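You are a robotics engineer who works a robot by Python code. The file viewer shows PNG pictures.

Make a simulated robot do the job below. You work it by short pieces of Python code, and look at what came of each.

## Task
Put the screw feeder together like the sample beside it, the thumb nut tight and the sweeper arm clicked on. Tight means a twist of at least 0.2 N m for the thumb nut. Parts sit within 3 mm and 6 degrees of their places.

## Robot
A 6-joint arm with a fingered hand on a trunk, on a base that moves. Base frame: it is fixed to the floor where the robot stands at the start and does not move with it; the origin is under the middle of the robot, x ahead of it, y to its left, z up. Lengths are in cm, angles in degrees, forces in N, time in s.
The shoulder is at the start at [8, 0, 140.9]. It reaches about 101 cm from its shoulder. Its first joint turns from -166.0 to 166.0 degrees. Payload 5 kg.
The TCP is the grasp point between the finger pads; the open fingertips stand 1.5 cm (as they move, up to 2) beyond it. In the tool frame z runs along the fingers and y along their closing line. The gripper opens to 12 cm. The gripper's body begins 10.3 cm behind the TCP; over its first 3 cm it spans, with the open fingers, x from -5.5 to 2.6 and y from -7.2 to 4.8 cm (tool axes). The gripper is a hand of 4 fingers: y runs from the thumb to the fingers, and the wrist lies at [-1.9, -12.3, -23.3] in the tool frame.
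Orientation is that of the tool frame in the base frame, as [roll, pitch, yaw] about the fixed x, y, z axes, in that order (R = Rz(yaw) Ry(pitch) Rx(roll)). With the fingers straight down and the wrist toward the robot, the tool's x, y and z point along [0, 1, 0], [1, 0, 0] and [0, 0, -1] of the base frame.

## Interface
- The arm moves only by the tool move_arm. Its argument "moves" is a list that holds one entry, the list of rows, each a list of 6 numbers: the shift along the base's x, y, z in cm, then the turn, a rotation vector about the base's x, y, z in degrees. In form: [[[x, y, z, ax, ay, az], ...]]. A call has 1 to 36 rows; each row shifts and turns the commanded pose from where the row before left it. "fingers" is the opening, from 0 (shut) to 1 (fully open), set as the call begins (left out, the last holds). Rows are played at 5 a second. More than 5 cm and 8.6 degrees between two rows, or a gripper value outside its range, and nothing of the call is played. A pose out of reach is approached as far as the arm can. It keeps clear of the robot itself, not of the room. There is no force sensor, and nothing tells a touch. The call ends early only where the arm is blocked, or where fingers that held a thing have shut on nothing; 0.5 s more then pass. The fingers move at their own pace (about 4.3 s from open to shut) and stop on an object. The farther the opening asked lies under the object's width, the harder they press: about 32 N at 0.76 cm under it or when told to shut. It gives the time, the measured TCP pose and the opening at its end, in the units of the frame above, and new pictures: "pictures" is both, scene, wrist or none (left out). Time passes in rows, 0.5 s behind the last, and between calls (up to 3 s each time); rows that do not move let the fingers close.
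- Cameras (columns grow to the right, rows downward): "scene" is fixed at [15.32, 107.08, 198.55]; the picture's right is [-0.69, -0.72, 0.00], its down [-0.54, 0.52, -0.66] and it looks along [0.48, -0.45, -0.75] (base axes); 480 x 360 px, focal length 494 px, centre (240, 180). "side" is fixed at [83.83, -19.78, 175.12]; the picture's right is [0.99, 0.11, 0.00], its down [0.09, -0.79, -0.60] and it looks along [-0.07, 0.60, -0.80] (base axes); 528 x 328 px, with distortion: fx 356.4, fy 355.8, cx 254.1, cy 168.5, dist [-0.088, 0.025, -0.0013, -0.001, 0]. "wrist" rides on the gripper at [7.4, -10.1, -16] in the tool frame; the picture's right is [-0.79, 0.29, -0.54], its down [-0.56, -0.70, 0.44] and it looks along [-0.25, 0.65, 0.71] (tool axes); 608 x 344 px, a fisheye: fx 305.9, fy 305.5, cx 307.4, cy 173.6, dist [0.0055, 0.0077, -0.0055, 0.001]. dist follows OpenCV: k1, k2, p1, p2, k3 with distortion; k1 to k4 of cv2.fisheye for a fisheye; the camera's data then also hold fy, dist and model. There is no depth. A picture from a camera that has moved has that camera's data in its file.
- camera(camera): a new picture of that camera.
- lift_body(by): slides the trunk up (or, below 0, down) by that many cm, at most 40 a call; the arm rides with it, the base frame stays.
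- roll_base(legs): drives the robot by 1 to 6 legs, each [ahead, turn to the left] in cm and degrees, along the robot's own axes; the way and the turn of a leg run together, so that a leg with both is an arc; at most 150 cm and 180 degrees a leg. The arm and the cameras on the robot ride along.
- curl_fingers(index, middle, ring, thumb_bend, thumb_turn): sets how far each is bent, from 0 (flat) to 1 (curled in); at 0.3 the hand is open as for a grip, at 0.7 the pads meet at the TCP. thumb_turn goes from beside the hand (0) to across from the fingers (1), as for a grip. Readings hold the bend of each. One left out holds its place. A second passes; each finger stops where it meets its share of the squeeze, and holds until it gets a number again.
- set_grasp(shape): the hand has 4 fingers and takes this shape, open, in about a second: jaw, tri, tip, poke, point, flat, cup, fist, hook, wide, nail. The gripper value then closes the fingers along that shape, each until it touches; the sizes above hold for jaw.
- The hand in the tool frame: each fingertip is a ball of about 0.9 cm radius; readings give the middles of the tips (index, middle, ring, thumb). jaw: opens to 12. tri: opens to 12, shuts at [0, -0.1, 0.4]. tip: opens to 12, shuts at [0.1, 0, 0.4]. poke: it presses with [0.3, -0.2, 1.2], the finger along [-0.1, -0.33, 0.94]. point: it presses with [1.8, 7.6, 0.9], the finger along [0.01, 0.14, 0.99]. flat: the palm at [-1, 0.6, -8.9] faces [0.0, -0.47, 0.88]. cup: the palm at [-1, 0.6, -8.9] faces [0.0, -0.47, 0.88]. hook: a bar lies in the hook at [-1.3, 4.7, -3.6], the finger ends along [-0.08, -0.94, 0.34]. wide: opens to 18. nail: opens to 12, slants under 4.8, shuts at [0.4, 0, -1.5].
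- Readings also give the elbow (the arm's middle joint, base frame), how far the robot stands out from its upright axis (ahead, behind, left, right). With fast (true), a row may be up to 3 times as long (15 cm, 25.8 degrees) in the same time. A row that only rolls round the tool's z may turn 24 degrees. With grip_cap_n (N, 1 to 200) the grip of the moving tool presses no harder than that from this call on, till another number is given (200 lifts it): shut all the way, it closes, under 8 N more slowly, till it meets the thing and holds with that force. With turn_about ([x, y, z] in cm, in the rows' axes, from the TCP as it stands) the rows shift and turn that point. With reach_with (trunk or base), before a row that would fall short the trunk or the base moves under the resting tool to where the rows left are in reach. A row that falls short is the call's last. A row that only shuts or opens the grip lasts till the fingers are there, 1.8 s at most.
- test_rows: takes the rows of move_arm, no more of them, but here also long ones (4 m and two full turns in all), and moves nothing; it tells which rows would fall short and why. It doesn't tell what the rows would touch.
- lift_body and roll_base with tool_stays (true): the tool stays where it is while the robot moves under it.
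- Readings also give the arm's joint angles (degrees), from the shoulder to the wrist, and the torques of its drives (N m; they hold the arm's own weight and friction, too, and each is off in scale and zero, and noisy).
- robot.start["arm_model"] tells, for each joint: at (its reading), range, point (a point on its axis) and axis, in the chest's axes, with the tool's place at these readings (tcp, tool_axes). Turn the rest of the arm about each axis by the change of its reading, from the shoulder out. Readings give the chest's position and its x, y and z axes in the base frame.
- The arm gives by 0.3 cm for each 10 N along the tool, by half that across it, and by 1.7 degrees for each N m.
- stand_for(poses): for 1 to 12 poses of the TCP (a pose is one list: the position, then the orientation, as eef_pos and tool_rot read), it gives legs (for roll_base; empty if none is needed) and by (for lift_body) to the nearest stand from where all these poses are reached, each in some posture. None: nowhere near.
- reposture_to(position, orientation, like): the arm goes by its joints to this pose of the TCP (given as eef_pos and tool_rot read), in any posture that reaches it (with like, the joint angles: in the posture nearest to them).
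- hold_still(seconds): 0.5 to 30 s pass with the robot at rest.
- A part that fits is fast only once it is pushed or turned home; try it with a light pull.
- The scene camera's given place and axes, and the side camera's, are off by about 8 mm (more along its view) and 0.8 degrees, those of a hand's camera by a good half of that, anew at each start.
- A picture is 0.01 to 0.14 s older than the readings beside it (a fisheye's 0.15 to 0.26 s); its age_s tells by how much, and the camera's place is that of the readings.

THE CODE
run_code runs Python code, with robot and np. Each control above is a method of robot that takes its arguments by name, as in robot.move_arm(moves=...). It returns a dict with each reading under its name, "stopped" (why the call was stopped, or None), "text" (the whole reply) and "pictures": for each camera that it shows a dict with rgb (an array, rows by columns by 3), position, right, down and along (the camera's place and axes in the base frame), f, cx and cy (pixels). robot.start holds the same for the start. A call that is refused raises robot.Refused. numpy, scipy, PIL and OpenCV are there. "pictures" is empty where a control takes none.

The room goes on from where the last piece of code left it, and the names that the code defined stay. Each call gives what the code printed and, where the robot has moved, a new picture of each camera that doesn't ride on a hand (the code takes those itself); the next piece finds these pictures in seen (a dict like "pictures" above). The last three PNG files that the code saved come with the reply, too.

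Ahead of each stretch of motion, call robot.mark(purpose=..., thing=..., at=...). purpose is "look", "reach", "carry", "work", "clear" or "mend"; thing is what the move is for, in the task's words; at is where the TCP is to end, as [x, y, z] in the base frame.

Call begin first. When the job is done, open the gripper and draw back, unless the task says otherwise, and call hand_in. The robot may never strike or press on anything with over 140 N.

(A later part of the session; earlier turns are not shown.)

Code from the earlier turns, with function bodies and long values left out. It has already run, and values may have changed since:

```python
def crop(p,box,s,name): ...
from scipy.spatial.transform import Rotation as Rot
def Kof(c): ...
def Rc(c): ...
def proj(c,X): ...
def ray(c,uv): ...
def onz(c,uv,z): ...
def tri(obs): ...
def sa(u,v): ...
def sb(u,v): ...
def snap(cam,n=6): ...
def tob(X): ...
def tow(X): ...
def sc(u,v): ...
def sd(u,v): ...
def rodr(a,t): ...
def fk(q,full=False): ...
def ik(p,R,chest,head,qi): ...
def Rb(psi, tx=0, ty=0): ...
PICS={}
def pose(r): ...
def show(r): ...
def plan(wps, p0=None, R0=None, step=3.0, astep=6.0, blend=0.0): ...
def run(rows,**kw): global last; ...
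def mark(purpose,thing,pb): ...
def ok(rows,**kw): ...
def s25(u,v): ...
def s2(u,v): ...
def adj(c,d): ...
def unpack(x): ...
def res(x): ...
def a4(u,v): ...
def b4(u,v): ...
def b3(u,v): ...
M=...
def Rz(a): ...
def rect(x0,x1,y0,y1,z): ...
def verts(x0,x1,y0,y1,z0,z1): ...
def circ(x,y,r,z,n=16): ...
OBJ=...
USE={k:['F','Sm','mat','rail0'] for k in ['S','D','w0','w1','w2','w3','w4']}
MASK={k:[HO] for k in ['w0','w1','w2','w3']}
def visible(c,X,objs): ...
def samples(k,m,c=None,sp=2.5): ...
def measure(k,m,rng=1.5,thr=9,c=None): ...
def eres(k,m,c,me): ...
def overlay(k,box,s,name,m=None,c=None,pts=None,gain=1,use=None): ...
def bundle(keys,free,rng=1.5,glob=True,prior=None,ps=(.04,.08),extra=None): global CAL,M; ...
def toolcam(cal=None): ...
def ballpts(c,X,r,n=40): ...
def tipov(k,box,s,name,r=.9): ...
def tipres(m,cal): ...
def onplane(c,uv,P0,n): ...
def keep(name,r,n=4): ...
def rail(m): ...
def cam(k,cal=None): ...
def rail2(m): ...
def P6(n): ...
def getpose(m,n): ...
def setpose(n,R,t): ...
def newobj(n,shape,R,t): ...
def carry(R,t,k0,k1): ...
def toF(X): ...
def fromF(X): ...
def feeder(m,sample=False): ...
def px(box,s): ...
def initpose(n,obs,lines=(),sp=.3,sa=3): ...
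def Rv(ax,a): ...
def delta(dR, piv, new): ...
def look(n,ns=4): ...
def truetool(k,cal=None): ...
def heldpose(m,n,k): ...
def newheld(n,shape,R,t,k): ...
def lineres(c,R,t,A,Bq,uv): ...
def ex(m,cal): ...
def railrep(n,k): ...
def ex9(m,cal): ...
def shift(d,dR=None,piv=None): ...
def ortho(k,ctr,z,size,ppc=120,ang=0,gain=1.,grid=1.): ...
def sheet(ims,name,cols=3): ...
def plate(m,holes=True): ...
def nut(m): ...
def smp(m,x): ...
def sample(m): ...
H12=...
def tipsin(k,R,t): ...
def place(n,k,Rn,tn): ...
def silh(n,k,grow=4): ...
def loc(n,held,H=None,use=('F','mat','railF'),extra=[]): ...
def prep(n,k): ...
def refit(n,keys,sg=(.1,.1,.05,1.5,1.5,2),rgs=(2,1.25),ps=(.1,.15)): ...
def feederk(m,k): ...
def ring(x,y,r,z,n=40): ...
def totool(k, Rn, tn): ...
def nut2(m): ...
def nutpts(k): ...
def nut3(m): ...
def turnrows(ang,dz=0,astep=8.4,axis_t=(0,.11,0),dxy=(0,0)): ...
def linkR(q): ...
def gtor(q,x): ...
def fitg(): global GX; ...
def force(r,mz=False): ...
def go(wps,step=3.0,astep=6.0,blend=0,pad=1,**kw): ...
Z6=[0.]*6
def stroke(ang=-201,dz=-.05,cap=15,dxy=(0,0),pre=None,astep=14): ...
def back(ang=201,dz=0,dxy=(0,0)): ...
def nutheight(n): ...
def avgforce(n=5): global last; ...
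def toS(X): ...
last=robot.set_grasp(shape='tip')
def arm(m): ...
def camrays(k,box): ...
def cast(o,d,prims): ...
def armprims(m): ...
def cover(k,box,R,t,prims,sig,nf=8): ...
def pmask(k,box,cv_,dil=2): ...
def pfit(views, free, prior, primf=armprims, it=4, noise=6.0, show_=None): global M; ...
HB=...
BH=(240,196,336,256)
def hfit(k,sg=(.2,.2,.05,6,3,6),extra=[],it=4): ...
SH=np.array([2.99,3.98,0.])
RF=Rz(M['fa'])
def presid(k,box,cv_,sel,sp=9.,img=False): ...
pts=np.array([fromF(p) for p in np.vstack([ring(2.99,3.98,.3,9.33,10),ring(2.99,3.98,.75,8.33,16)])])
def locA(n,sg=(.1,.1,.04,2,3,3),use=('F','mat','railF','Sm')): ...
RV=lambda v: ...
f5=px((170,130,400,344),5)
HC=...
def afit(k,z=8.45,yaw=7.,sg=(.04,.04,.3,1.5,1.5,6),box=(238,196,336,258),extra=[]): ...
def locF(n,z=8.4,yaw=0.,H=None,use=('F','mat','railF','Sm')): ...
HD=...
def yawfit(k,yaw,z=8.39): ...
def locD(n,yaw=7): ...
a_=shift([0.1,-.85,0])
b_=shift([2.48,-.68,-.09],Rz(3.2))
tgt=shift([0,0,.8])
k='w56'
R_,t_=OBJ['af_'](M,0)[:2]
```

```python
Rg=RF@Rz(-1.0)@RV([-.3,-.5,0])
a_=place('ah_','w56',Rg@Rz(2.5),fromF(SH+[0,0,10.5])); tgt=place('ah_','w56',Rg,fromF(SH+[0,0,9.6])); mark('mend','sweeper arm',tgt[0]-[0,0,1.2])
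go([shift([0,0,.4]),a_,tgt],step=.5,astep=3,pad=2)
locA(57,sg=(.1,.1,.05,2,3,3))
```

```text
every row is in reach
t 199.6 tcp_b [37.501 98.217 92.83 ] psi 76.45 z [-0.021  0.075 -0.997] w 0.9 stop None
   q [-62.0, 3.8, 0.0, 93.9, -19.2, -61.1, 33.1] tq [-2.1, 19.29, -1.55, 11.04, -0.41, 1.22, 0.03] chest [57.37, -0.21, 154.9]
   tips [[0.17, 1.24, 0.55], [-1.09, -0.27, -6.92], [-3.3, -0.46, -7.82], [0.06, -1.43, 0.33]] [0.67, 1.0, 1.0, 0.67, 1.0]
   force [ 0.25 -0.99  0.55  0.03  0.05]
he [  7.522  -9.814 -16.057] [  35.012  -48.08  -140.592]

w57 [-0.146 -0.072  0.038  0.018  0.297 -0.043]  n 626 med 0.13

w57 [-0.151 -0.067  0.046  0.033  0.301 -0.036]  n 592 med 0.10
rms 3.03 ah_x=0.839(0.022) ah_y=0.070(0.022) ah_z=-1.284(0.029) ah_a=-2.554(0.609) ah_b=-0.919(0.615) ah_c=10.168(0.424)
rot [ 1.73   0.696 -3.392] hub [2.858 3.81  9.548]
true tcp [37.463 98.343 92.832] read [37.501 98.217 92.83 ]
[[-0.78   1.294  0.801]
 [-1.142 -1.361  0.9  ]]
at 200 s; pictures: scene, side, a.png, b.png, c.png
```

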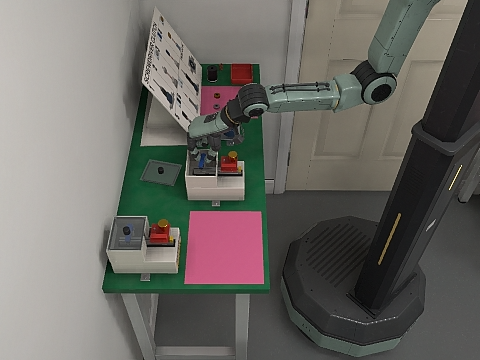

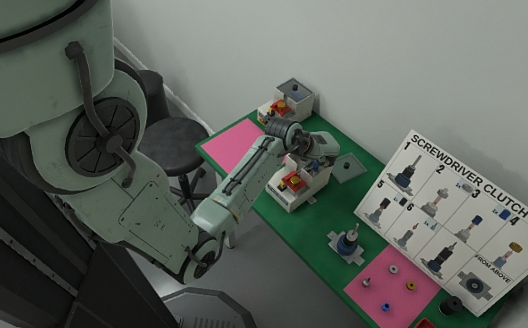

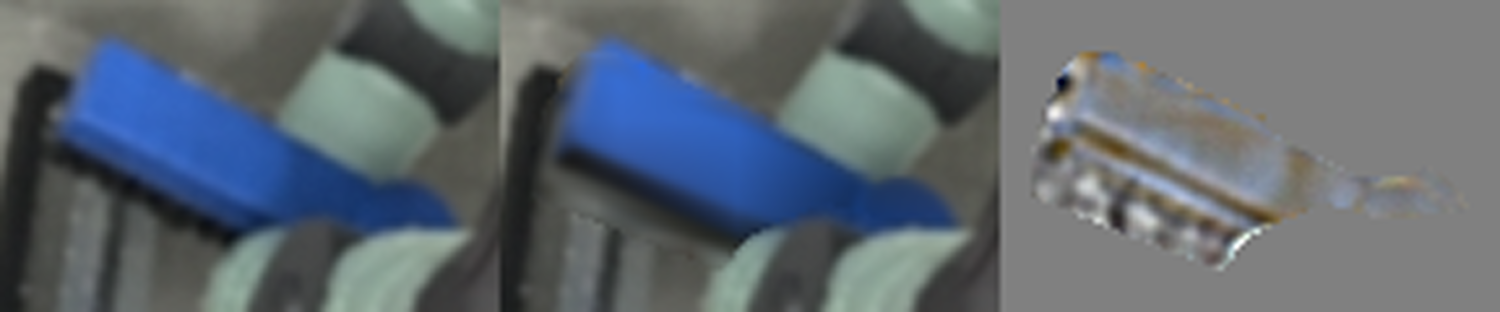

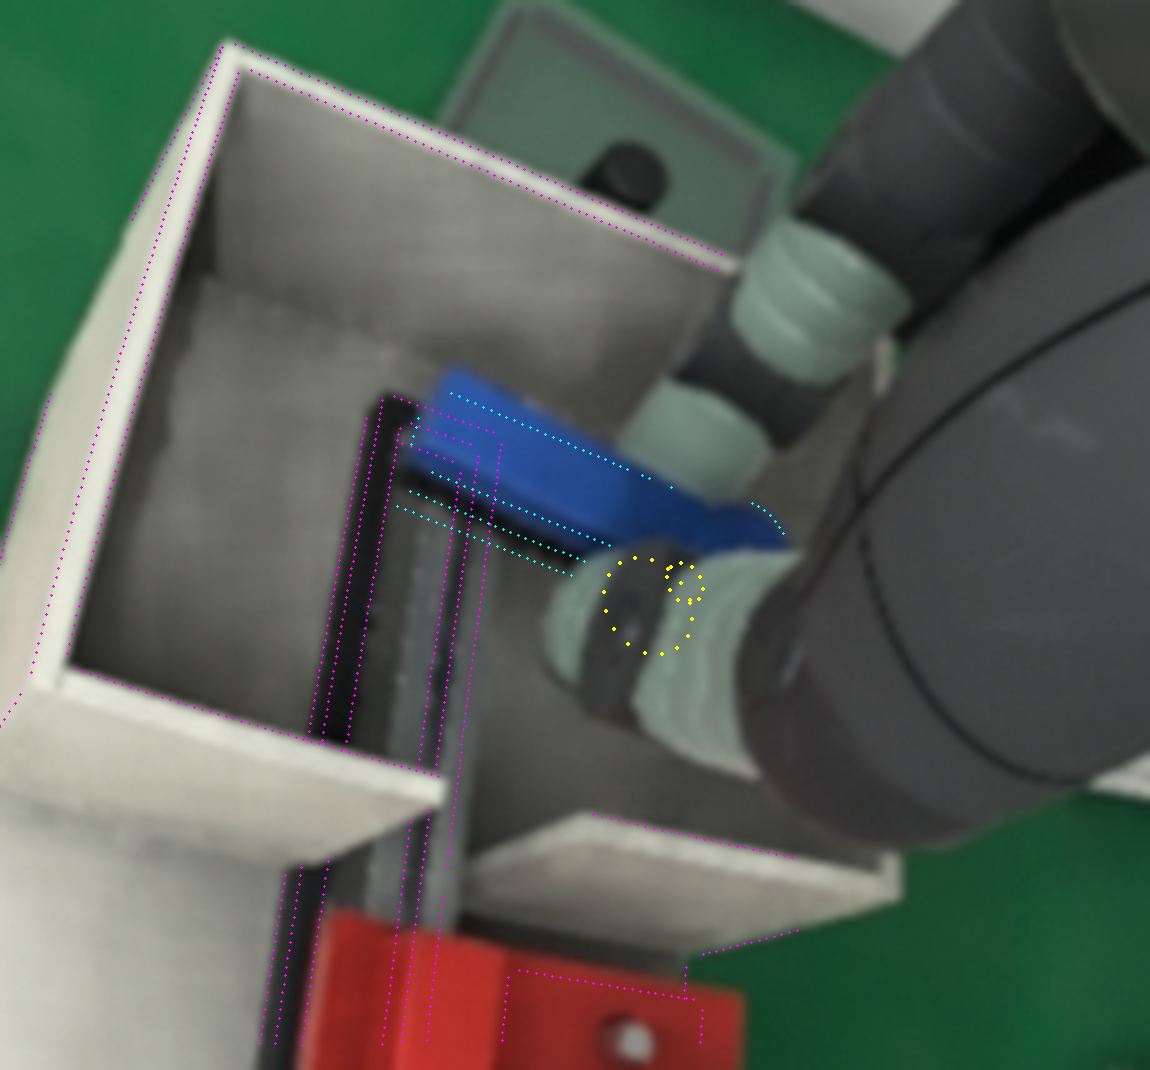

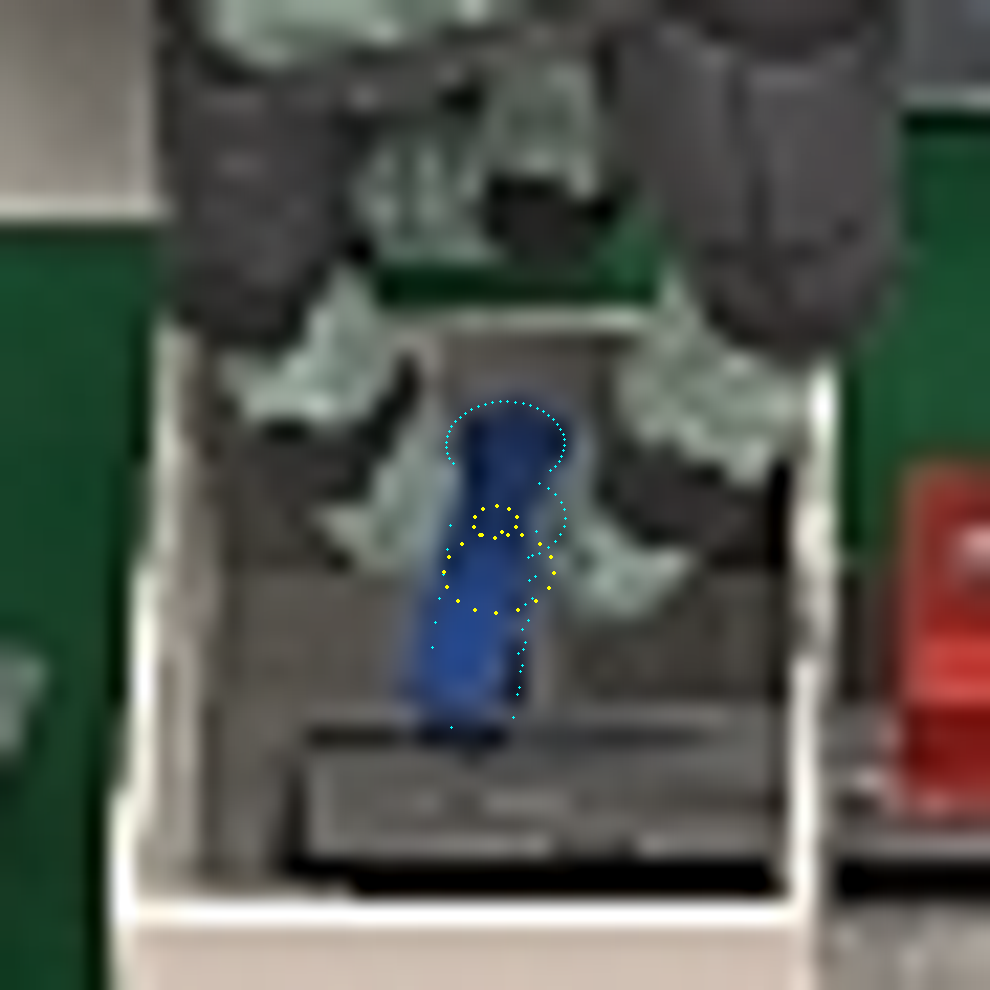

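```python
HE_=np.array([f5(*p) for p in [(900,860),(750,790),(580,730),(530,640),(545,575),(590,540),(650,527),(705,542),(800,538),(830,480),(790,440),(750,492),(715,502),(690,492),(650,478),(605,455),(620,390),(720,230),(830,80)]]+[(400,84),(440,88),(608,150),(608,344),(330,344)])
def hsearch(k,sg=(.08,.08,.04,2,3,3)):
    best=None; R0,t0=getpose(M,'ah_'); pv=t0+R0@[-1.05,0,.9]; v=(k,BH,OBJ['ah_'],'sgw')
    cov=lambda m: cover(k,BH,*heldpose(m,'ah_',k),armprims(m),m['sgw']); I=PICS[k]['f32'][BH[1]:BH[3],BH[0]:BH[2]]
    sel=pmask(k,BH,cov(M),dil=12); bl=np.clip(((I[...,2]-I[...,0])/(I[...,2]+I[...,0]+10))/.45,0,1)
    for dy in np.arange(-12,12.1,1.):
        setpose('ah_',Rz(dy)@R0,pv+Rz(dy)@(t0-pv)); c_=cov(M); e=((1-c_[...,0]-c_[...,4]-bl)[sel]**2).sum()
        if best is None or e<best[0]: best=(e,dy)
    dy=best[1]; setpose('ah_',Rz(dy)@R0,pv+Rz(dy)@(t0-pv)); print('dy',dy); hfit(k,sg=sg,it=6)
def repA(n):
    k='w%s'%n; R_,t_=heldpose(M,'ah_',k); print('rot',np.degrees(Rot.from_matrix(R_).as_rotvec()),'hub',toF(t_)); print(tipsin(k,R_,t_)[[0,3]])
    overlay(k,(170,130,400,344),5,'b.png',gain=1.3,pts=pts,use=['ah_'])
    overlay('S%s'%n,(180,135,225,180),22,'c.png',use=['ah_'],gain=1.3,pts=pts)
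def locA(n,sg=(.08,.08,.04,2,3,3),use=('F','mat','railF','Sm')):
    look(n); k='w%s'%n; MASK[k]=[H12,HE_,silh('ah_',k,10)]; USE[k]=list(use)
    for rg in (3,2,1.25): bundle([k],[],rg,glob=False,ps=(.15,.3))
    MASK[k]=[HE_]; hsearch(k,sg); repA(n)
MASK['w57']=[HE_]; M.update(ah_a=-4.,ah_z=-1.27,ah_b=-1.5,ah_x=.9,ah_y=.05); hsearch('w57'); repA(57)
```

```text
dy -6.0
rms 1.78 ah_x=0.769(0.020) ah_y=-0.054(0.019) ah_z=-1.299(0.024) ah_a=-3.353(0.581) ah_b=0.732(0.537) ah_c=5.245(0.364)
rot [ 1.18   2.531 -8.283] hub [2.761 3.707 9.526]
true tcp [37.463 98.343 92.832] read [37.501 98.217 92.83 ]
[[-0.832  1.33   0.811]
 [-0.968 -1.347  0.876]]
at 200 s; pictures: a.png, b.png, c.png
```

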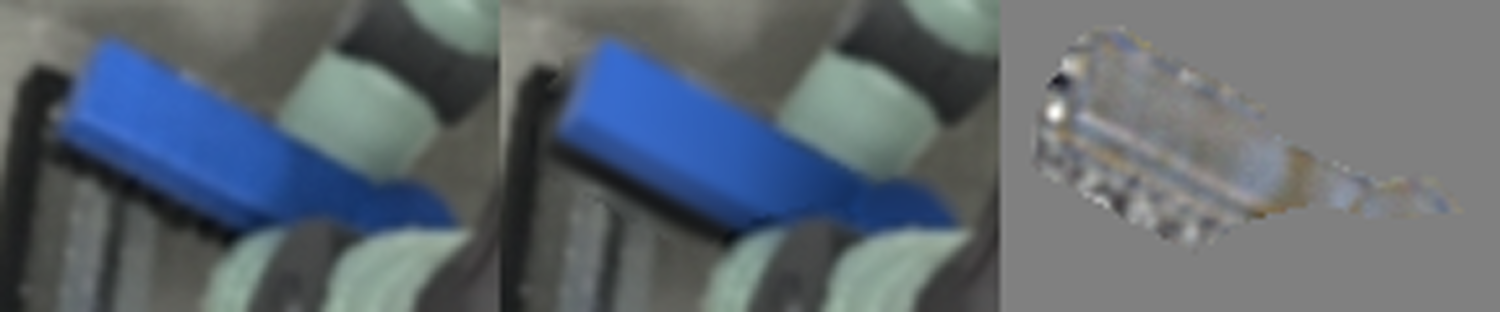

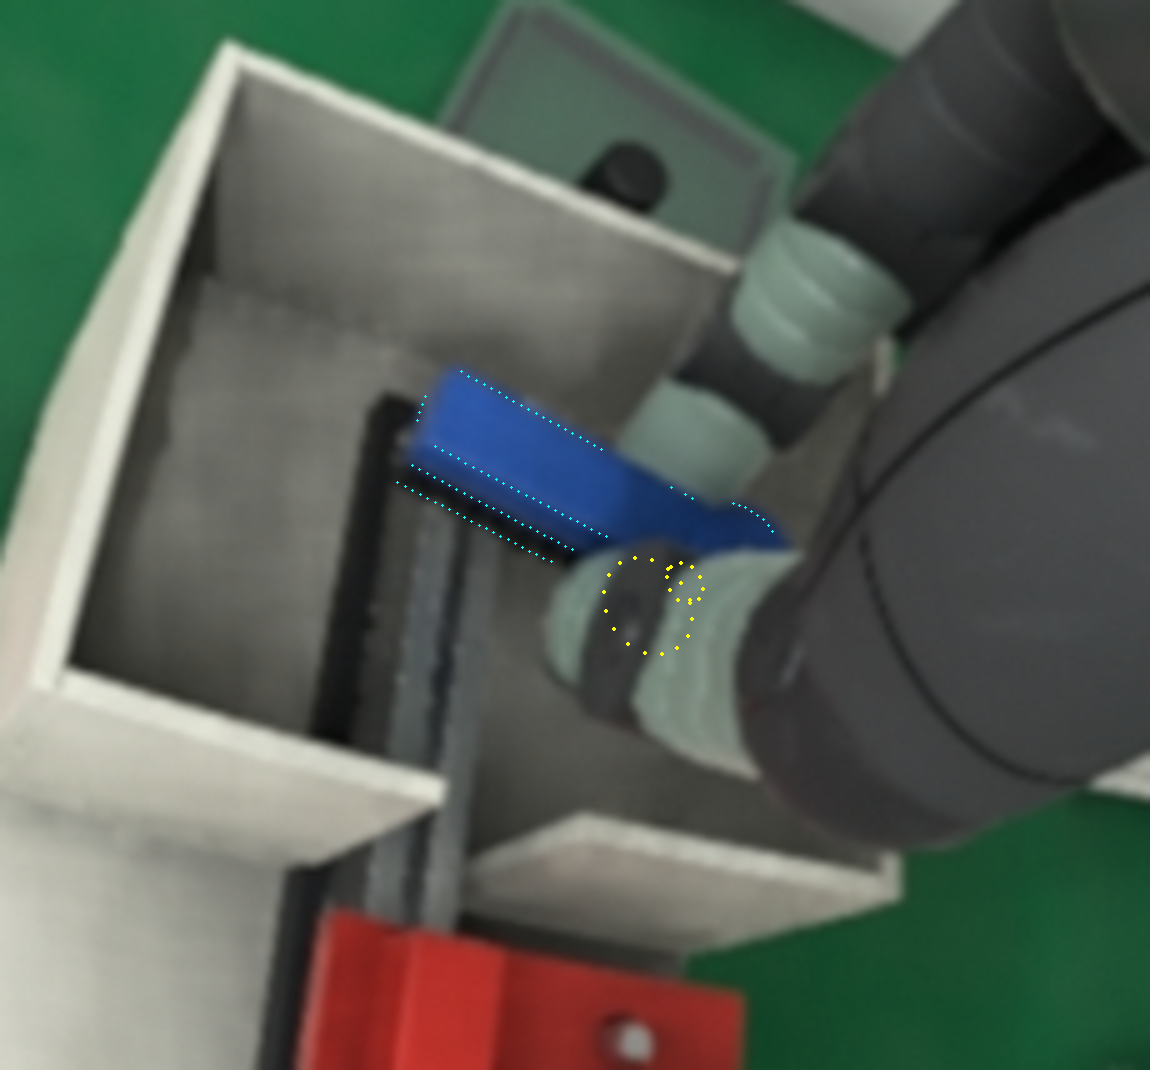

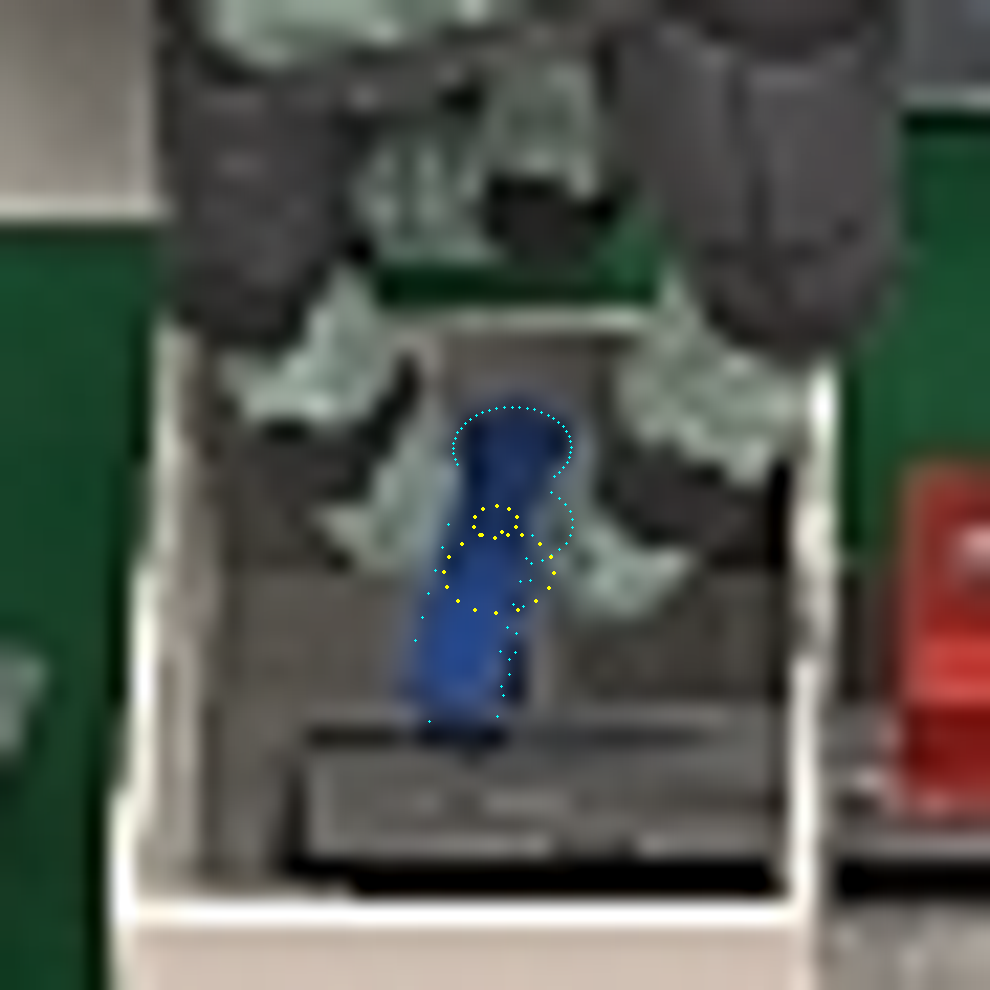

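```python
for init in (dict(ah_x=.9,ah_y=-.1,ah_z=-1.27,ah_a=-4.,ah_b=-1.5,ah_c=4.),dict(ah_x=.95,ah_y=-.05,ah_z=-1.33,ah_a=-4.,ah_b=-2.5,ah_c=3.)):
    M.update(init); hfit('w57',sg=(.15,.15,.05,3,4,4),it=8)
repA(57)
```

```text
rms 1.78 ah_x=0.791(0.020) ah_y=-0.059(0.019) ah_z=-1.271(0.026) ah_a=-2.690(0.635) ah_b=-0.049(0.539) ah_c=4.711(0.345)
rms 1.78 ah_x=0.786(0.022) ah_y=-0.037(0.021) ah_z=-1.327(0.027) ah_a=-2.801(0.653) ah_b=0.416(0.554) ah_c=4.883(0.356)
rot [ 1.668  2.134 -8.654] hub [2.781 3.722 9.499]
true tcp [37.463 98.343 92.832] read [37.501 98.217 92.83 ]
[[-0.853  1.315  0.831]
 [-0.972 -1.362  0.922]]
at 200 s; pictures: a.png, b.png, c.png
```

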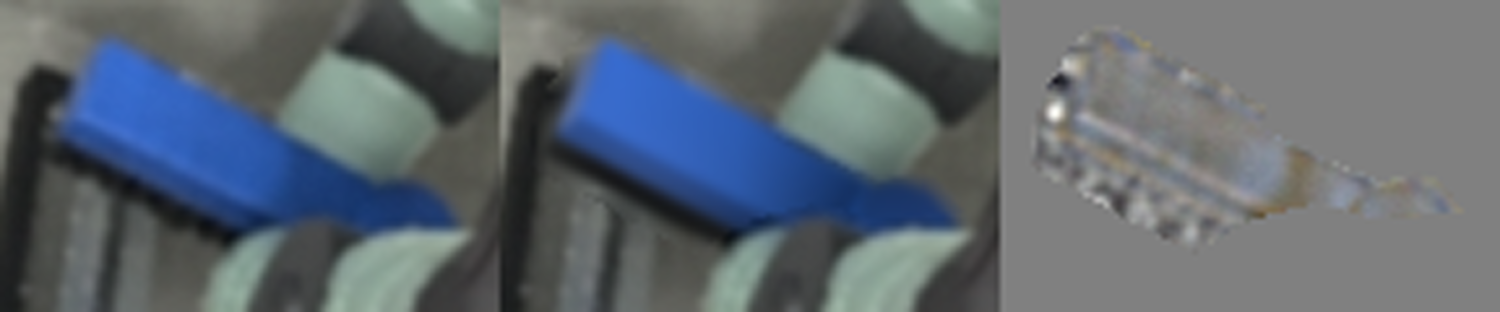

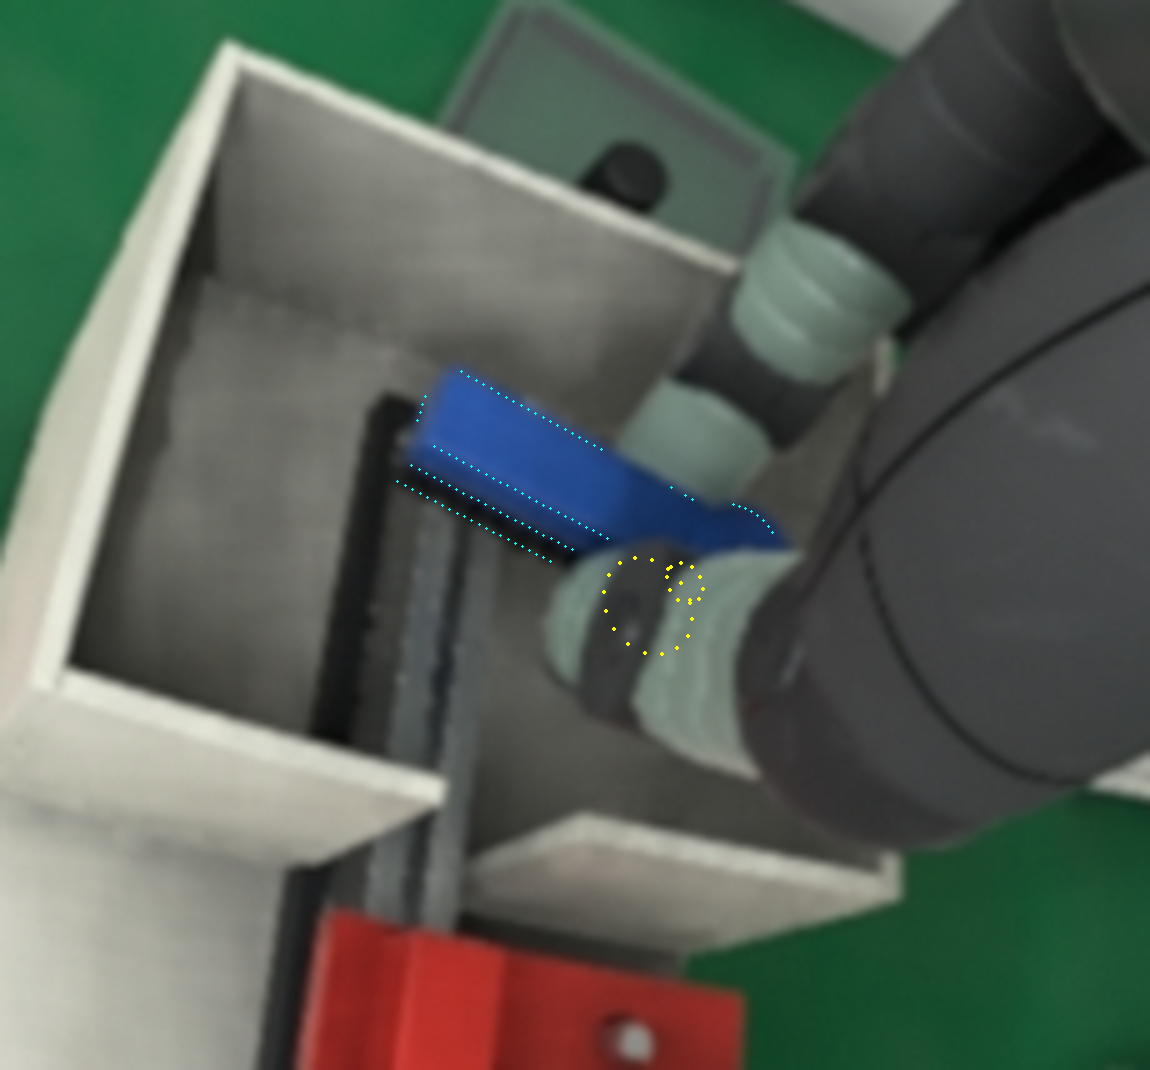

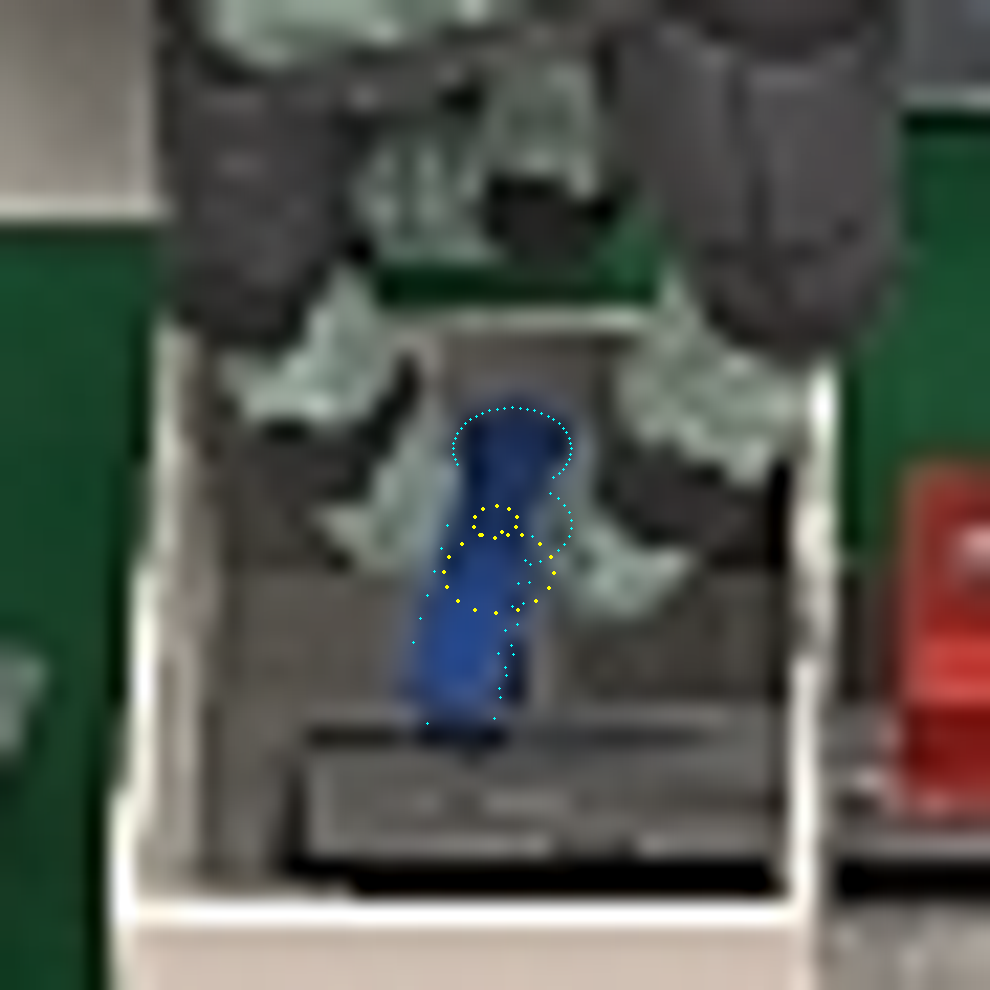

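```python
M.update(ah_x=.82,ah_y=-.05,ah_z=-1.29,ah_a=-3.2,ah_b=-.5,ah_c=4.7)
tgt=place('ah_','w57',RF@Rz(-.7),fromF(SH+[0,0,9.52]))
go([tgt],step=.3,astep=3,pad=2)
locA(58)
```

```text
every row is in reach
t 201.1 tcp_b [37.627 98.461 92.76 ] psi 84.18 z [-0.001  0.058 -0.998] w 0.89 stop None
   q [-59.8, 4.2, 0.0, 93.7, -13.5, -59.8, 21.6] tq [-2.4, 20.36, -1.21, 10.42, -0.28, 1.35, 0.08] chest [57.37, -0.2, 154.9]
   tips [[0.17, 1.24, 0.55], [-1.09, -0.27, -6.92], [-3.3, -0.46, -7.82], [0.06, -1.43, 0.33]] [0.67, 1.0, 1.0, 0.67, 1.0]
   force [ 0.01  0.48 -1.08 -0.02  0.05]
he [  7.303  -9.879 -16.075] [  34.755  -48.075 -140.616]

w58 [-0.043 -0.122  0.056 -0.006  0.161 -0.1  ]  n 728 med 0.20

w58 [-0.052 -0.125  0.049 -0.     0.187 -0.104]  n 661 med 0.14

w58 [-0.058 -0.124  0.048  0.004  0.199 -0.104]  n 639 med 0.13
dy 2.0
rms 1.87 ah_x=0.845(0.018) ah_y=-0.002(0.020) ah_z=-1.254(0.024) ah_a=-3.726(0.561) ah_b=0.396(0.469) ah_c=7.817(0.310)
rot [-0.255  0.638  2.   ] hub [3.068 4.088 9.576]
true tcp [37.64  98.606 92.812] read [37.627 98.461 92.76 ]
[[-0.849  1.321  0.777]
 [-1.105 -1.347  0.823]]
at 201 s; pictures: scene, side, a.png, b.png, c.png
```

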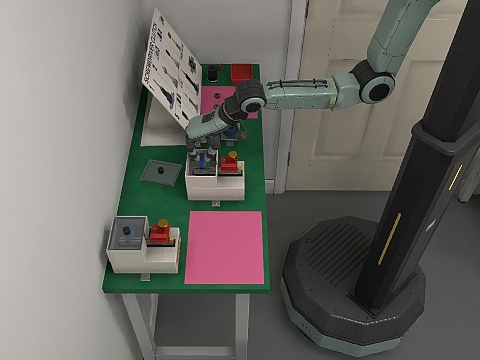

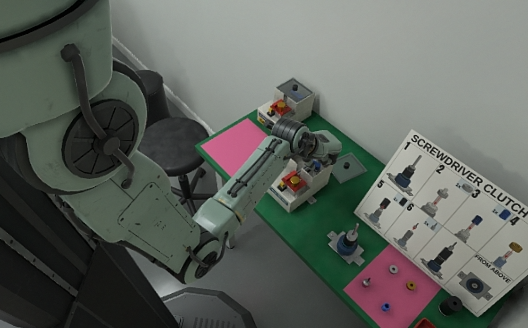

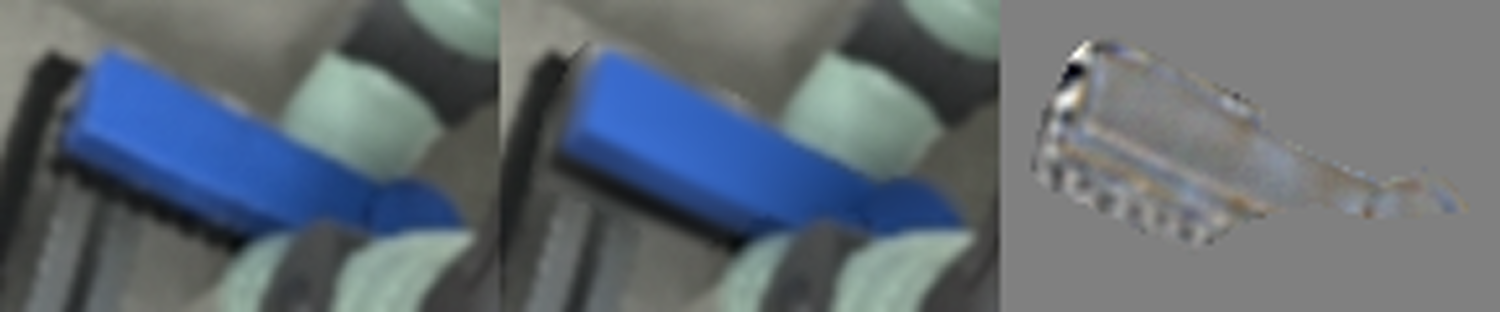

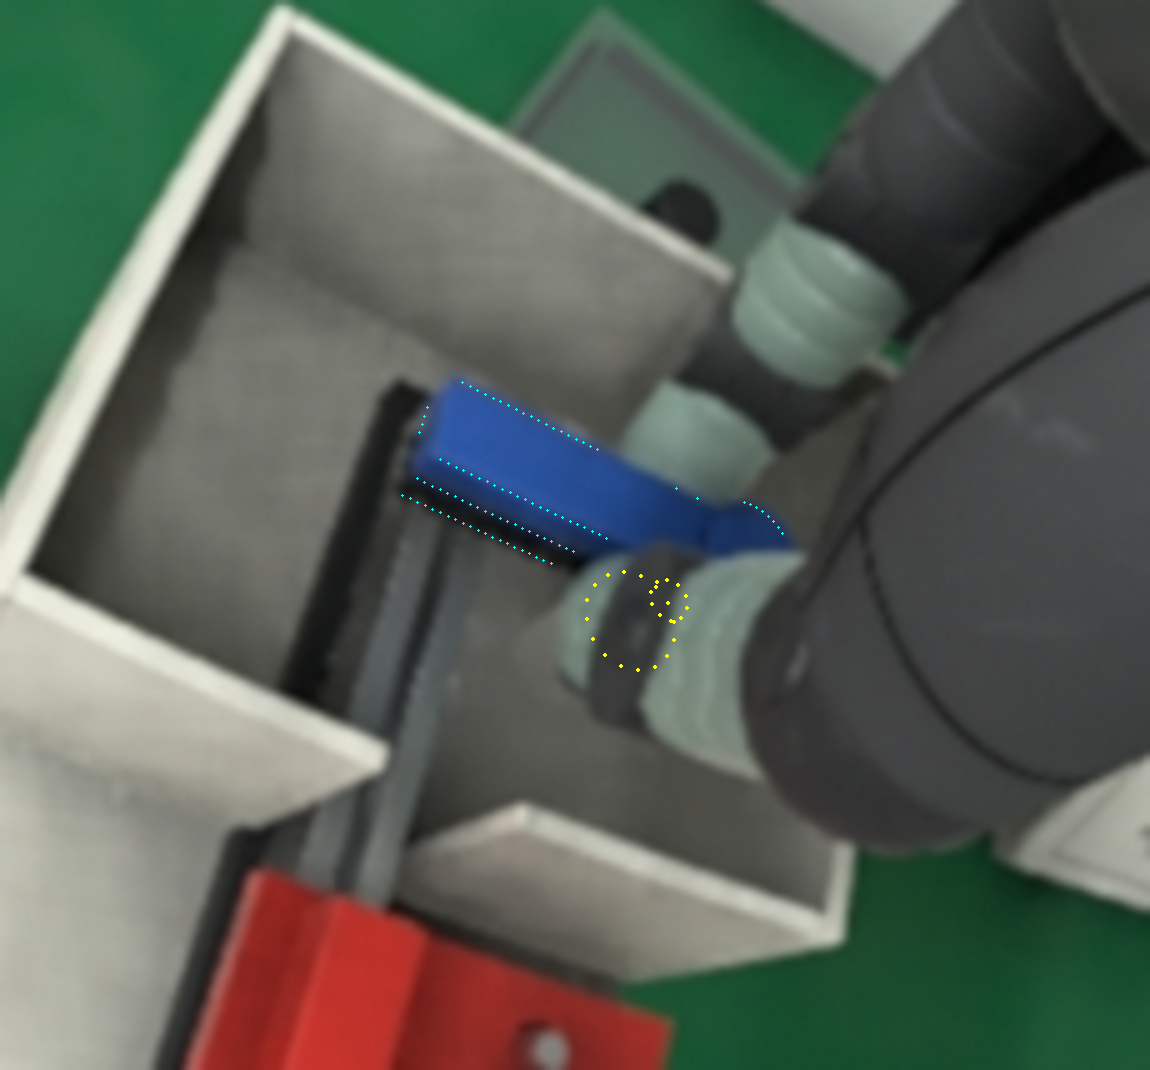

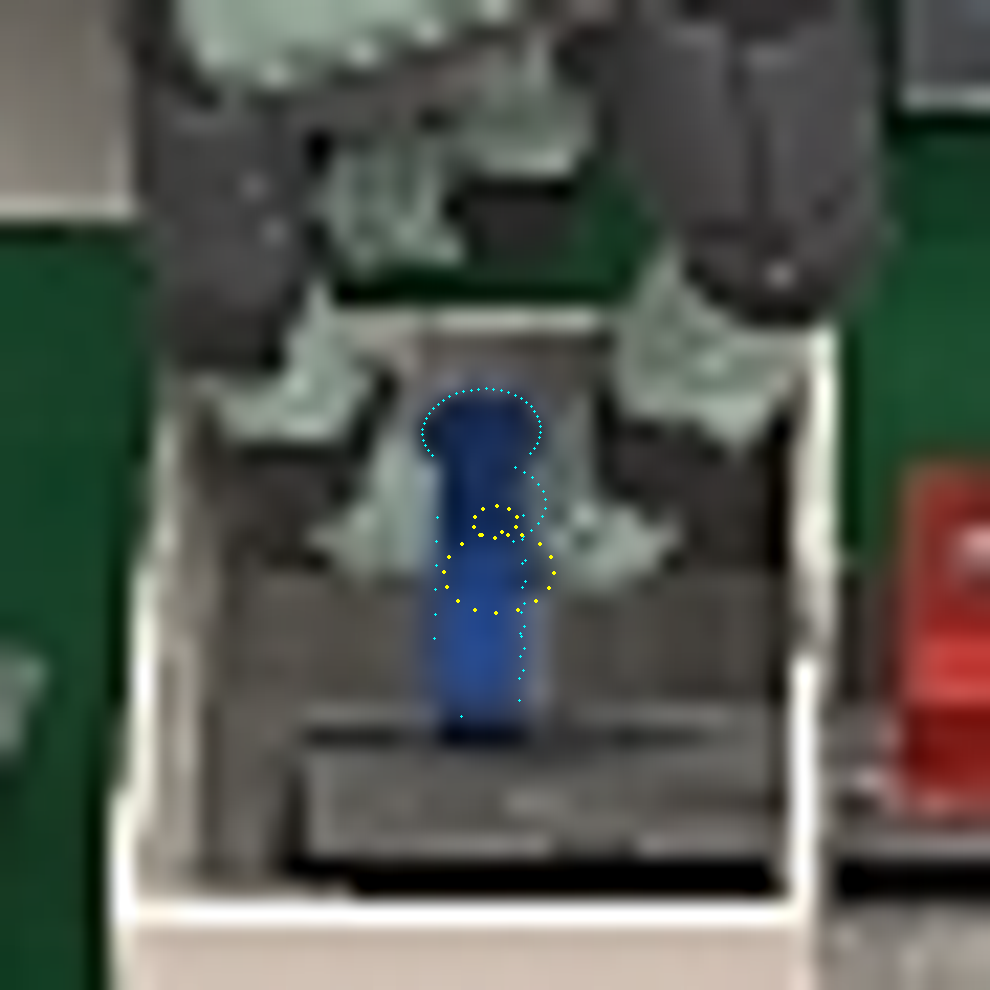

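```python
go([shift([-.06,-.07,-.15]),shift([-.06,-.06,-.87])],step=.3,astep=3,pad=2)
locA(59)
```

```text
every row is in reach
t 202.6 tcp_b [37.496 98.556 92.31 ] psi 84.16 z [-0.004  0.06  -0.998] w 0.97 stop None
   q [-59.9, 4.2, 0.0, 92.7, -13.7, -58.6, 22.1] tq [-0.24, 16.73, -1.38, 7.66, -0.54, 0.4, -0.07] chest [57.22, -0.27, 154.87]
   tips [[0.22, 1.07, 0.37], [-1.09, -0.27, -6.92], [-3.3, -0.46, -7.82], [0.06, -1.43, 0.33]] [0.68, 1.0, 1.0, 0.67, 1.0]
   force [ 2.18  0.44 -6.85 -0.07  0.05]
he [  7.425 -10.064 -15.938] [  35.017  -48.325 -140.451]

w59 [-0.111 -0.055  0.036  0.026  0.269 -0.127]  n 688 med 0.18

w59 [-0.12  -0.057  0.034  0.03   0.289 -0.13 ]  n 657 med 0.13

w59 [-0.126 -0.054  0.034  0.04   0.303 -0.126]  n 625 med 0.11
dy 8.0
rms 2.14 ah_x=0.741(0.016) ah_y=0.156(0.019) ah_z=-1.230(0.023) ah_a=-3.249(0.534) ah_b=-2.799(0.482) ah_c=14.971(0.308)
rot [-0.069 -2.539  9.129] hub [2.823 4.273 9.102]
true tcp [37.484 98.621 92.304] read [37.496 98.556 92.31 ]
[[-0.661  1.071  0.956]
 [-1.157 -1.382  0.847]]
at 203 s; pictures: scene, side, a.png, b.png, c.png
```

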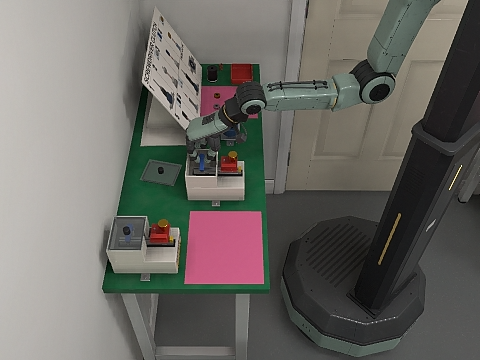

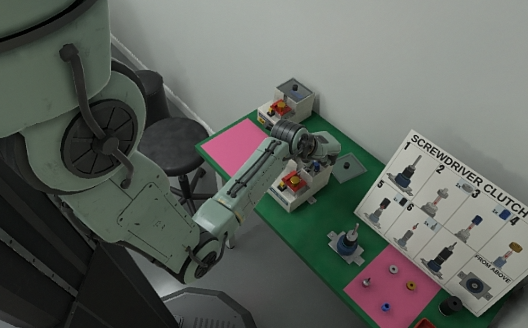

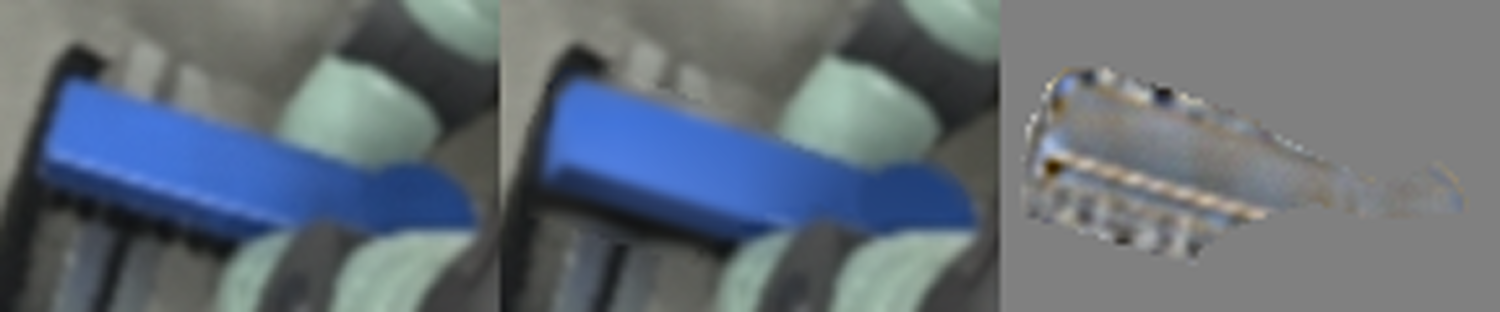

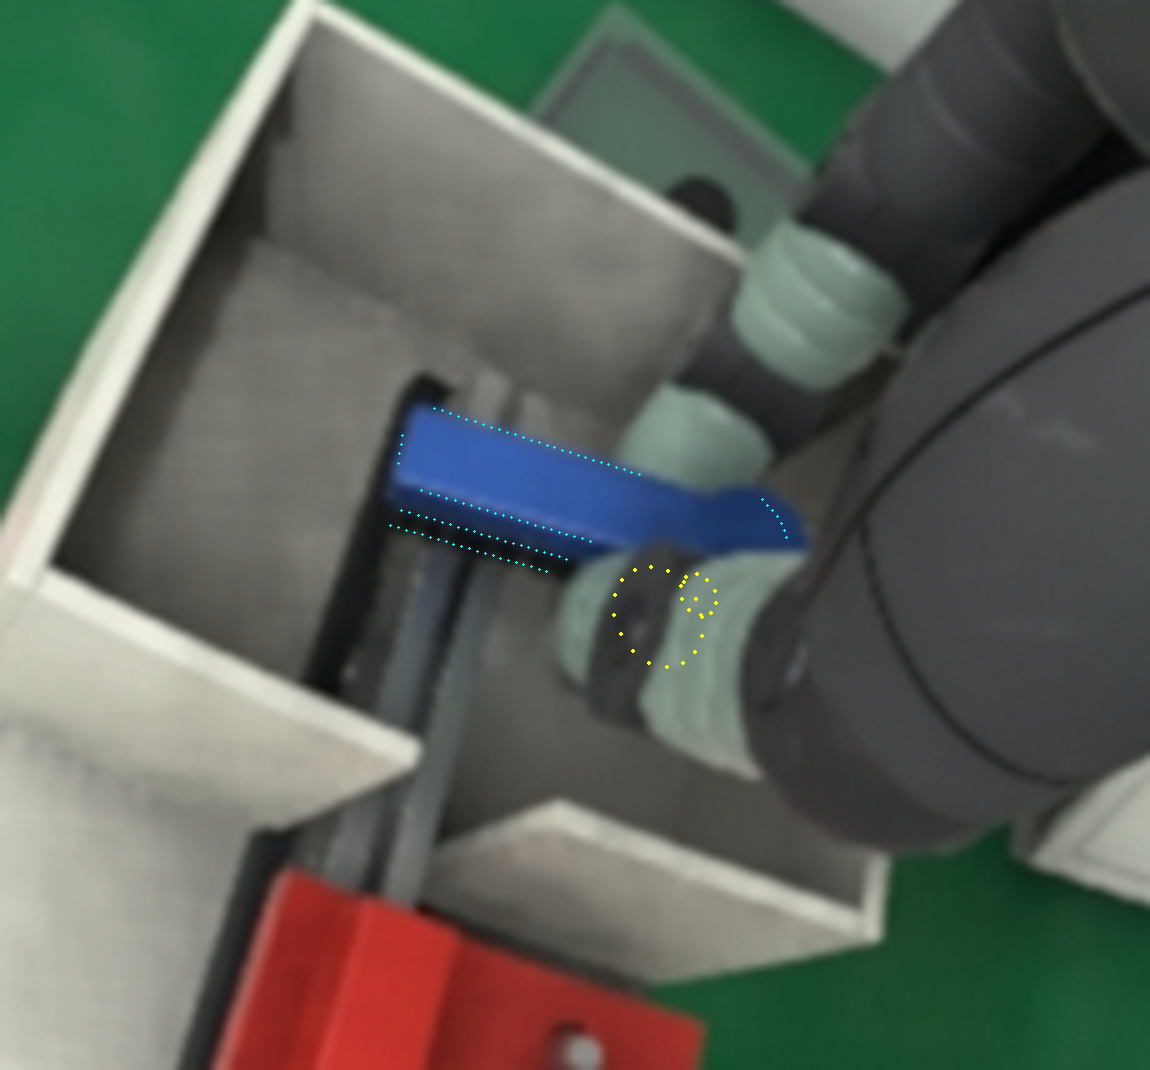

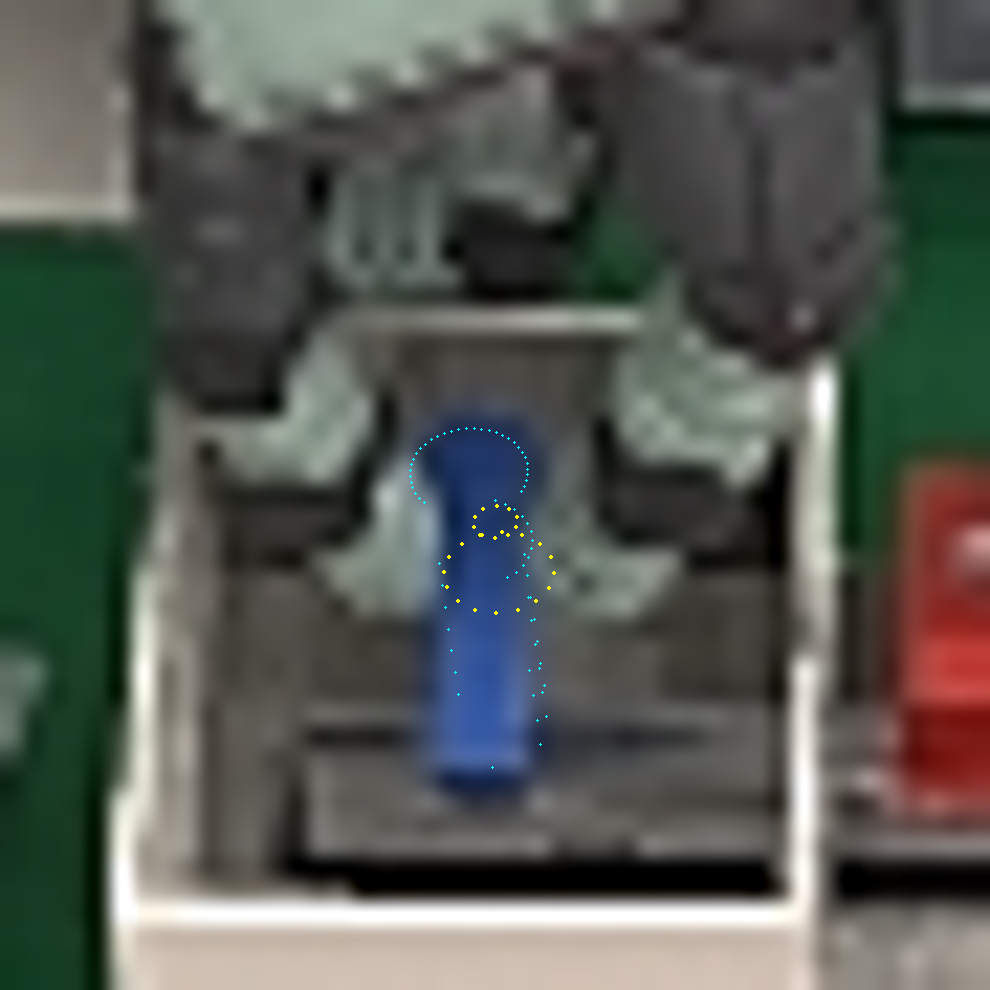

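```python
k='w59'
M.update(ah_x=.95,ah_y=0,ah_z=-1.05,ah_a=-3.7,ah_b=-10.,ah_c=8.5); hfit(k,sg=(.15,.15,.1,3,6,3),it=8)
repA(59)
overlay('D59',(283,138,338,185),20,'d.png',use=['ah_'],gain=1.5,pts=pts)
```

```text
rms 1.83 ah_x=0.923(0.014) ah_y=0.024(0.019) ah_z=-0.907(0.028) ah_a=-1.912(0.574) ah_b=-12.517(0.597) ah_c=9.723(0.360)
rot [  0.049 -12.347   3.685] hub [2.99  4.104 9.415]
true tcp [37.484 98.621 92.304] read [37.496 98.556 92.31 ]
[[-0.804  1.18   0.806]
 [-1.081 -1.309  0.729]]
at 203 s; pictures: b.png, c.png, d.png
```

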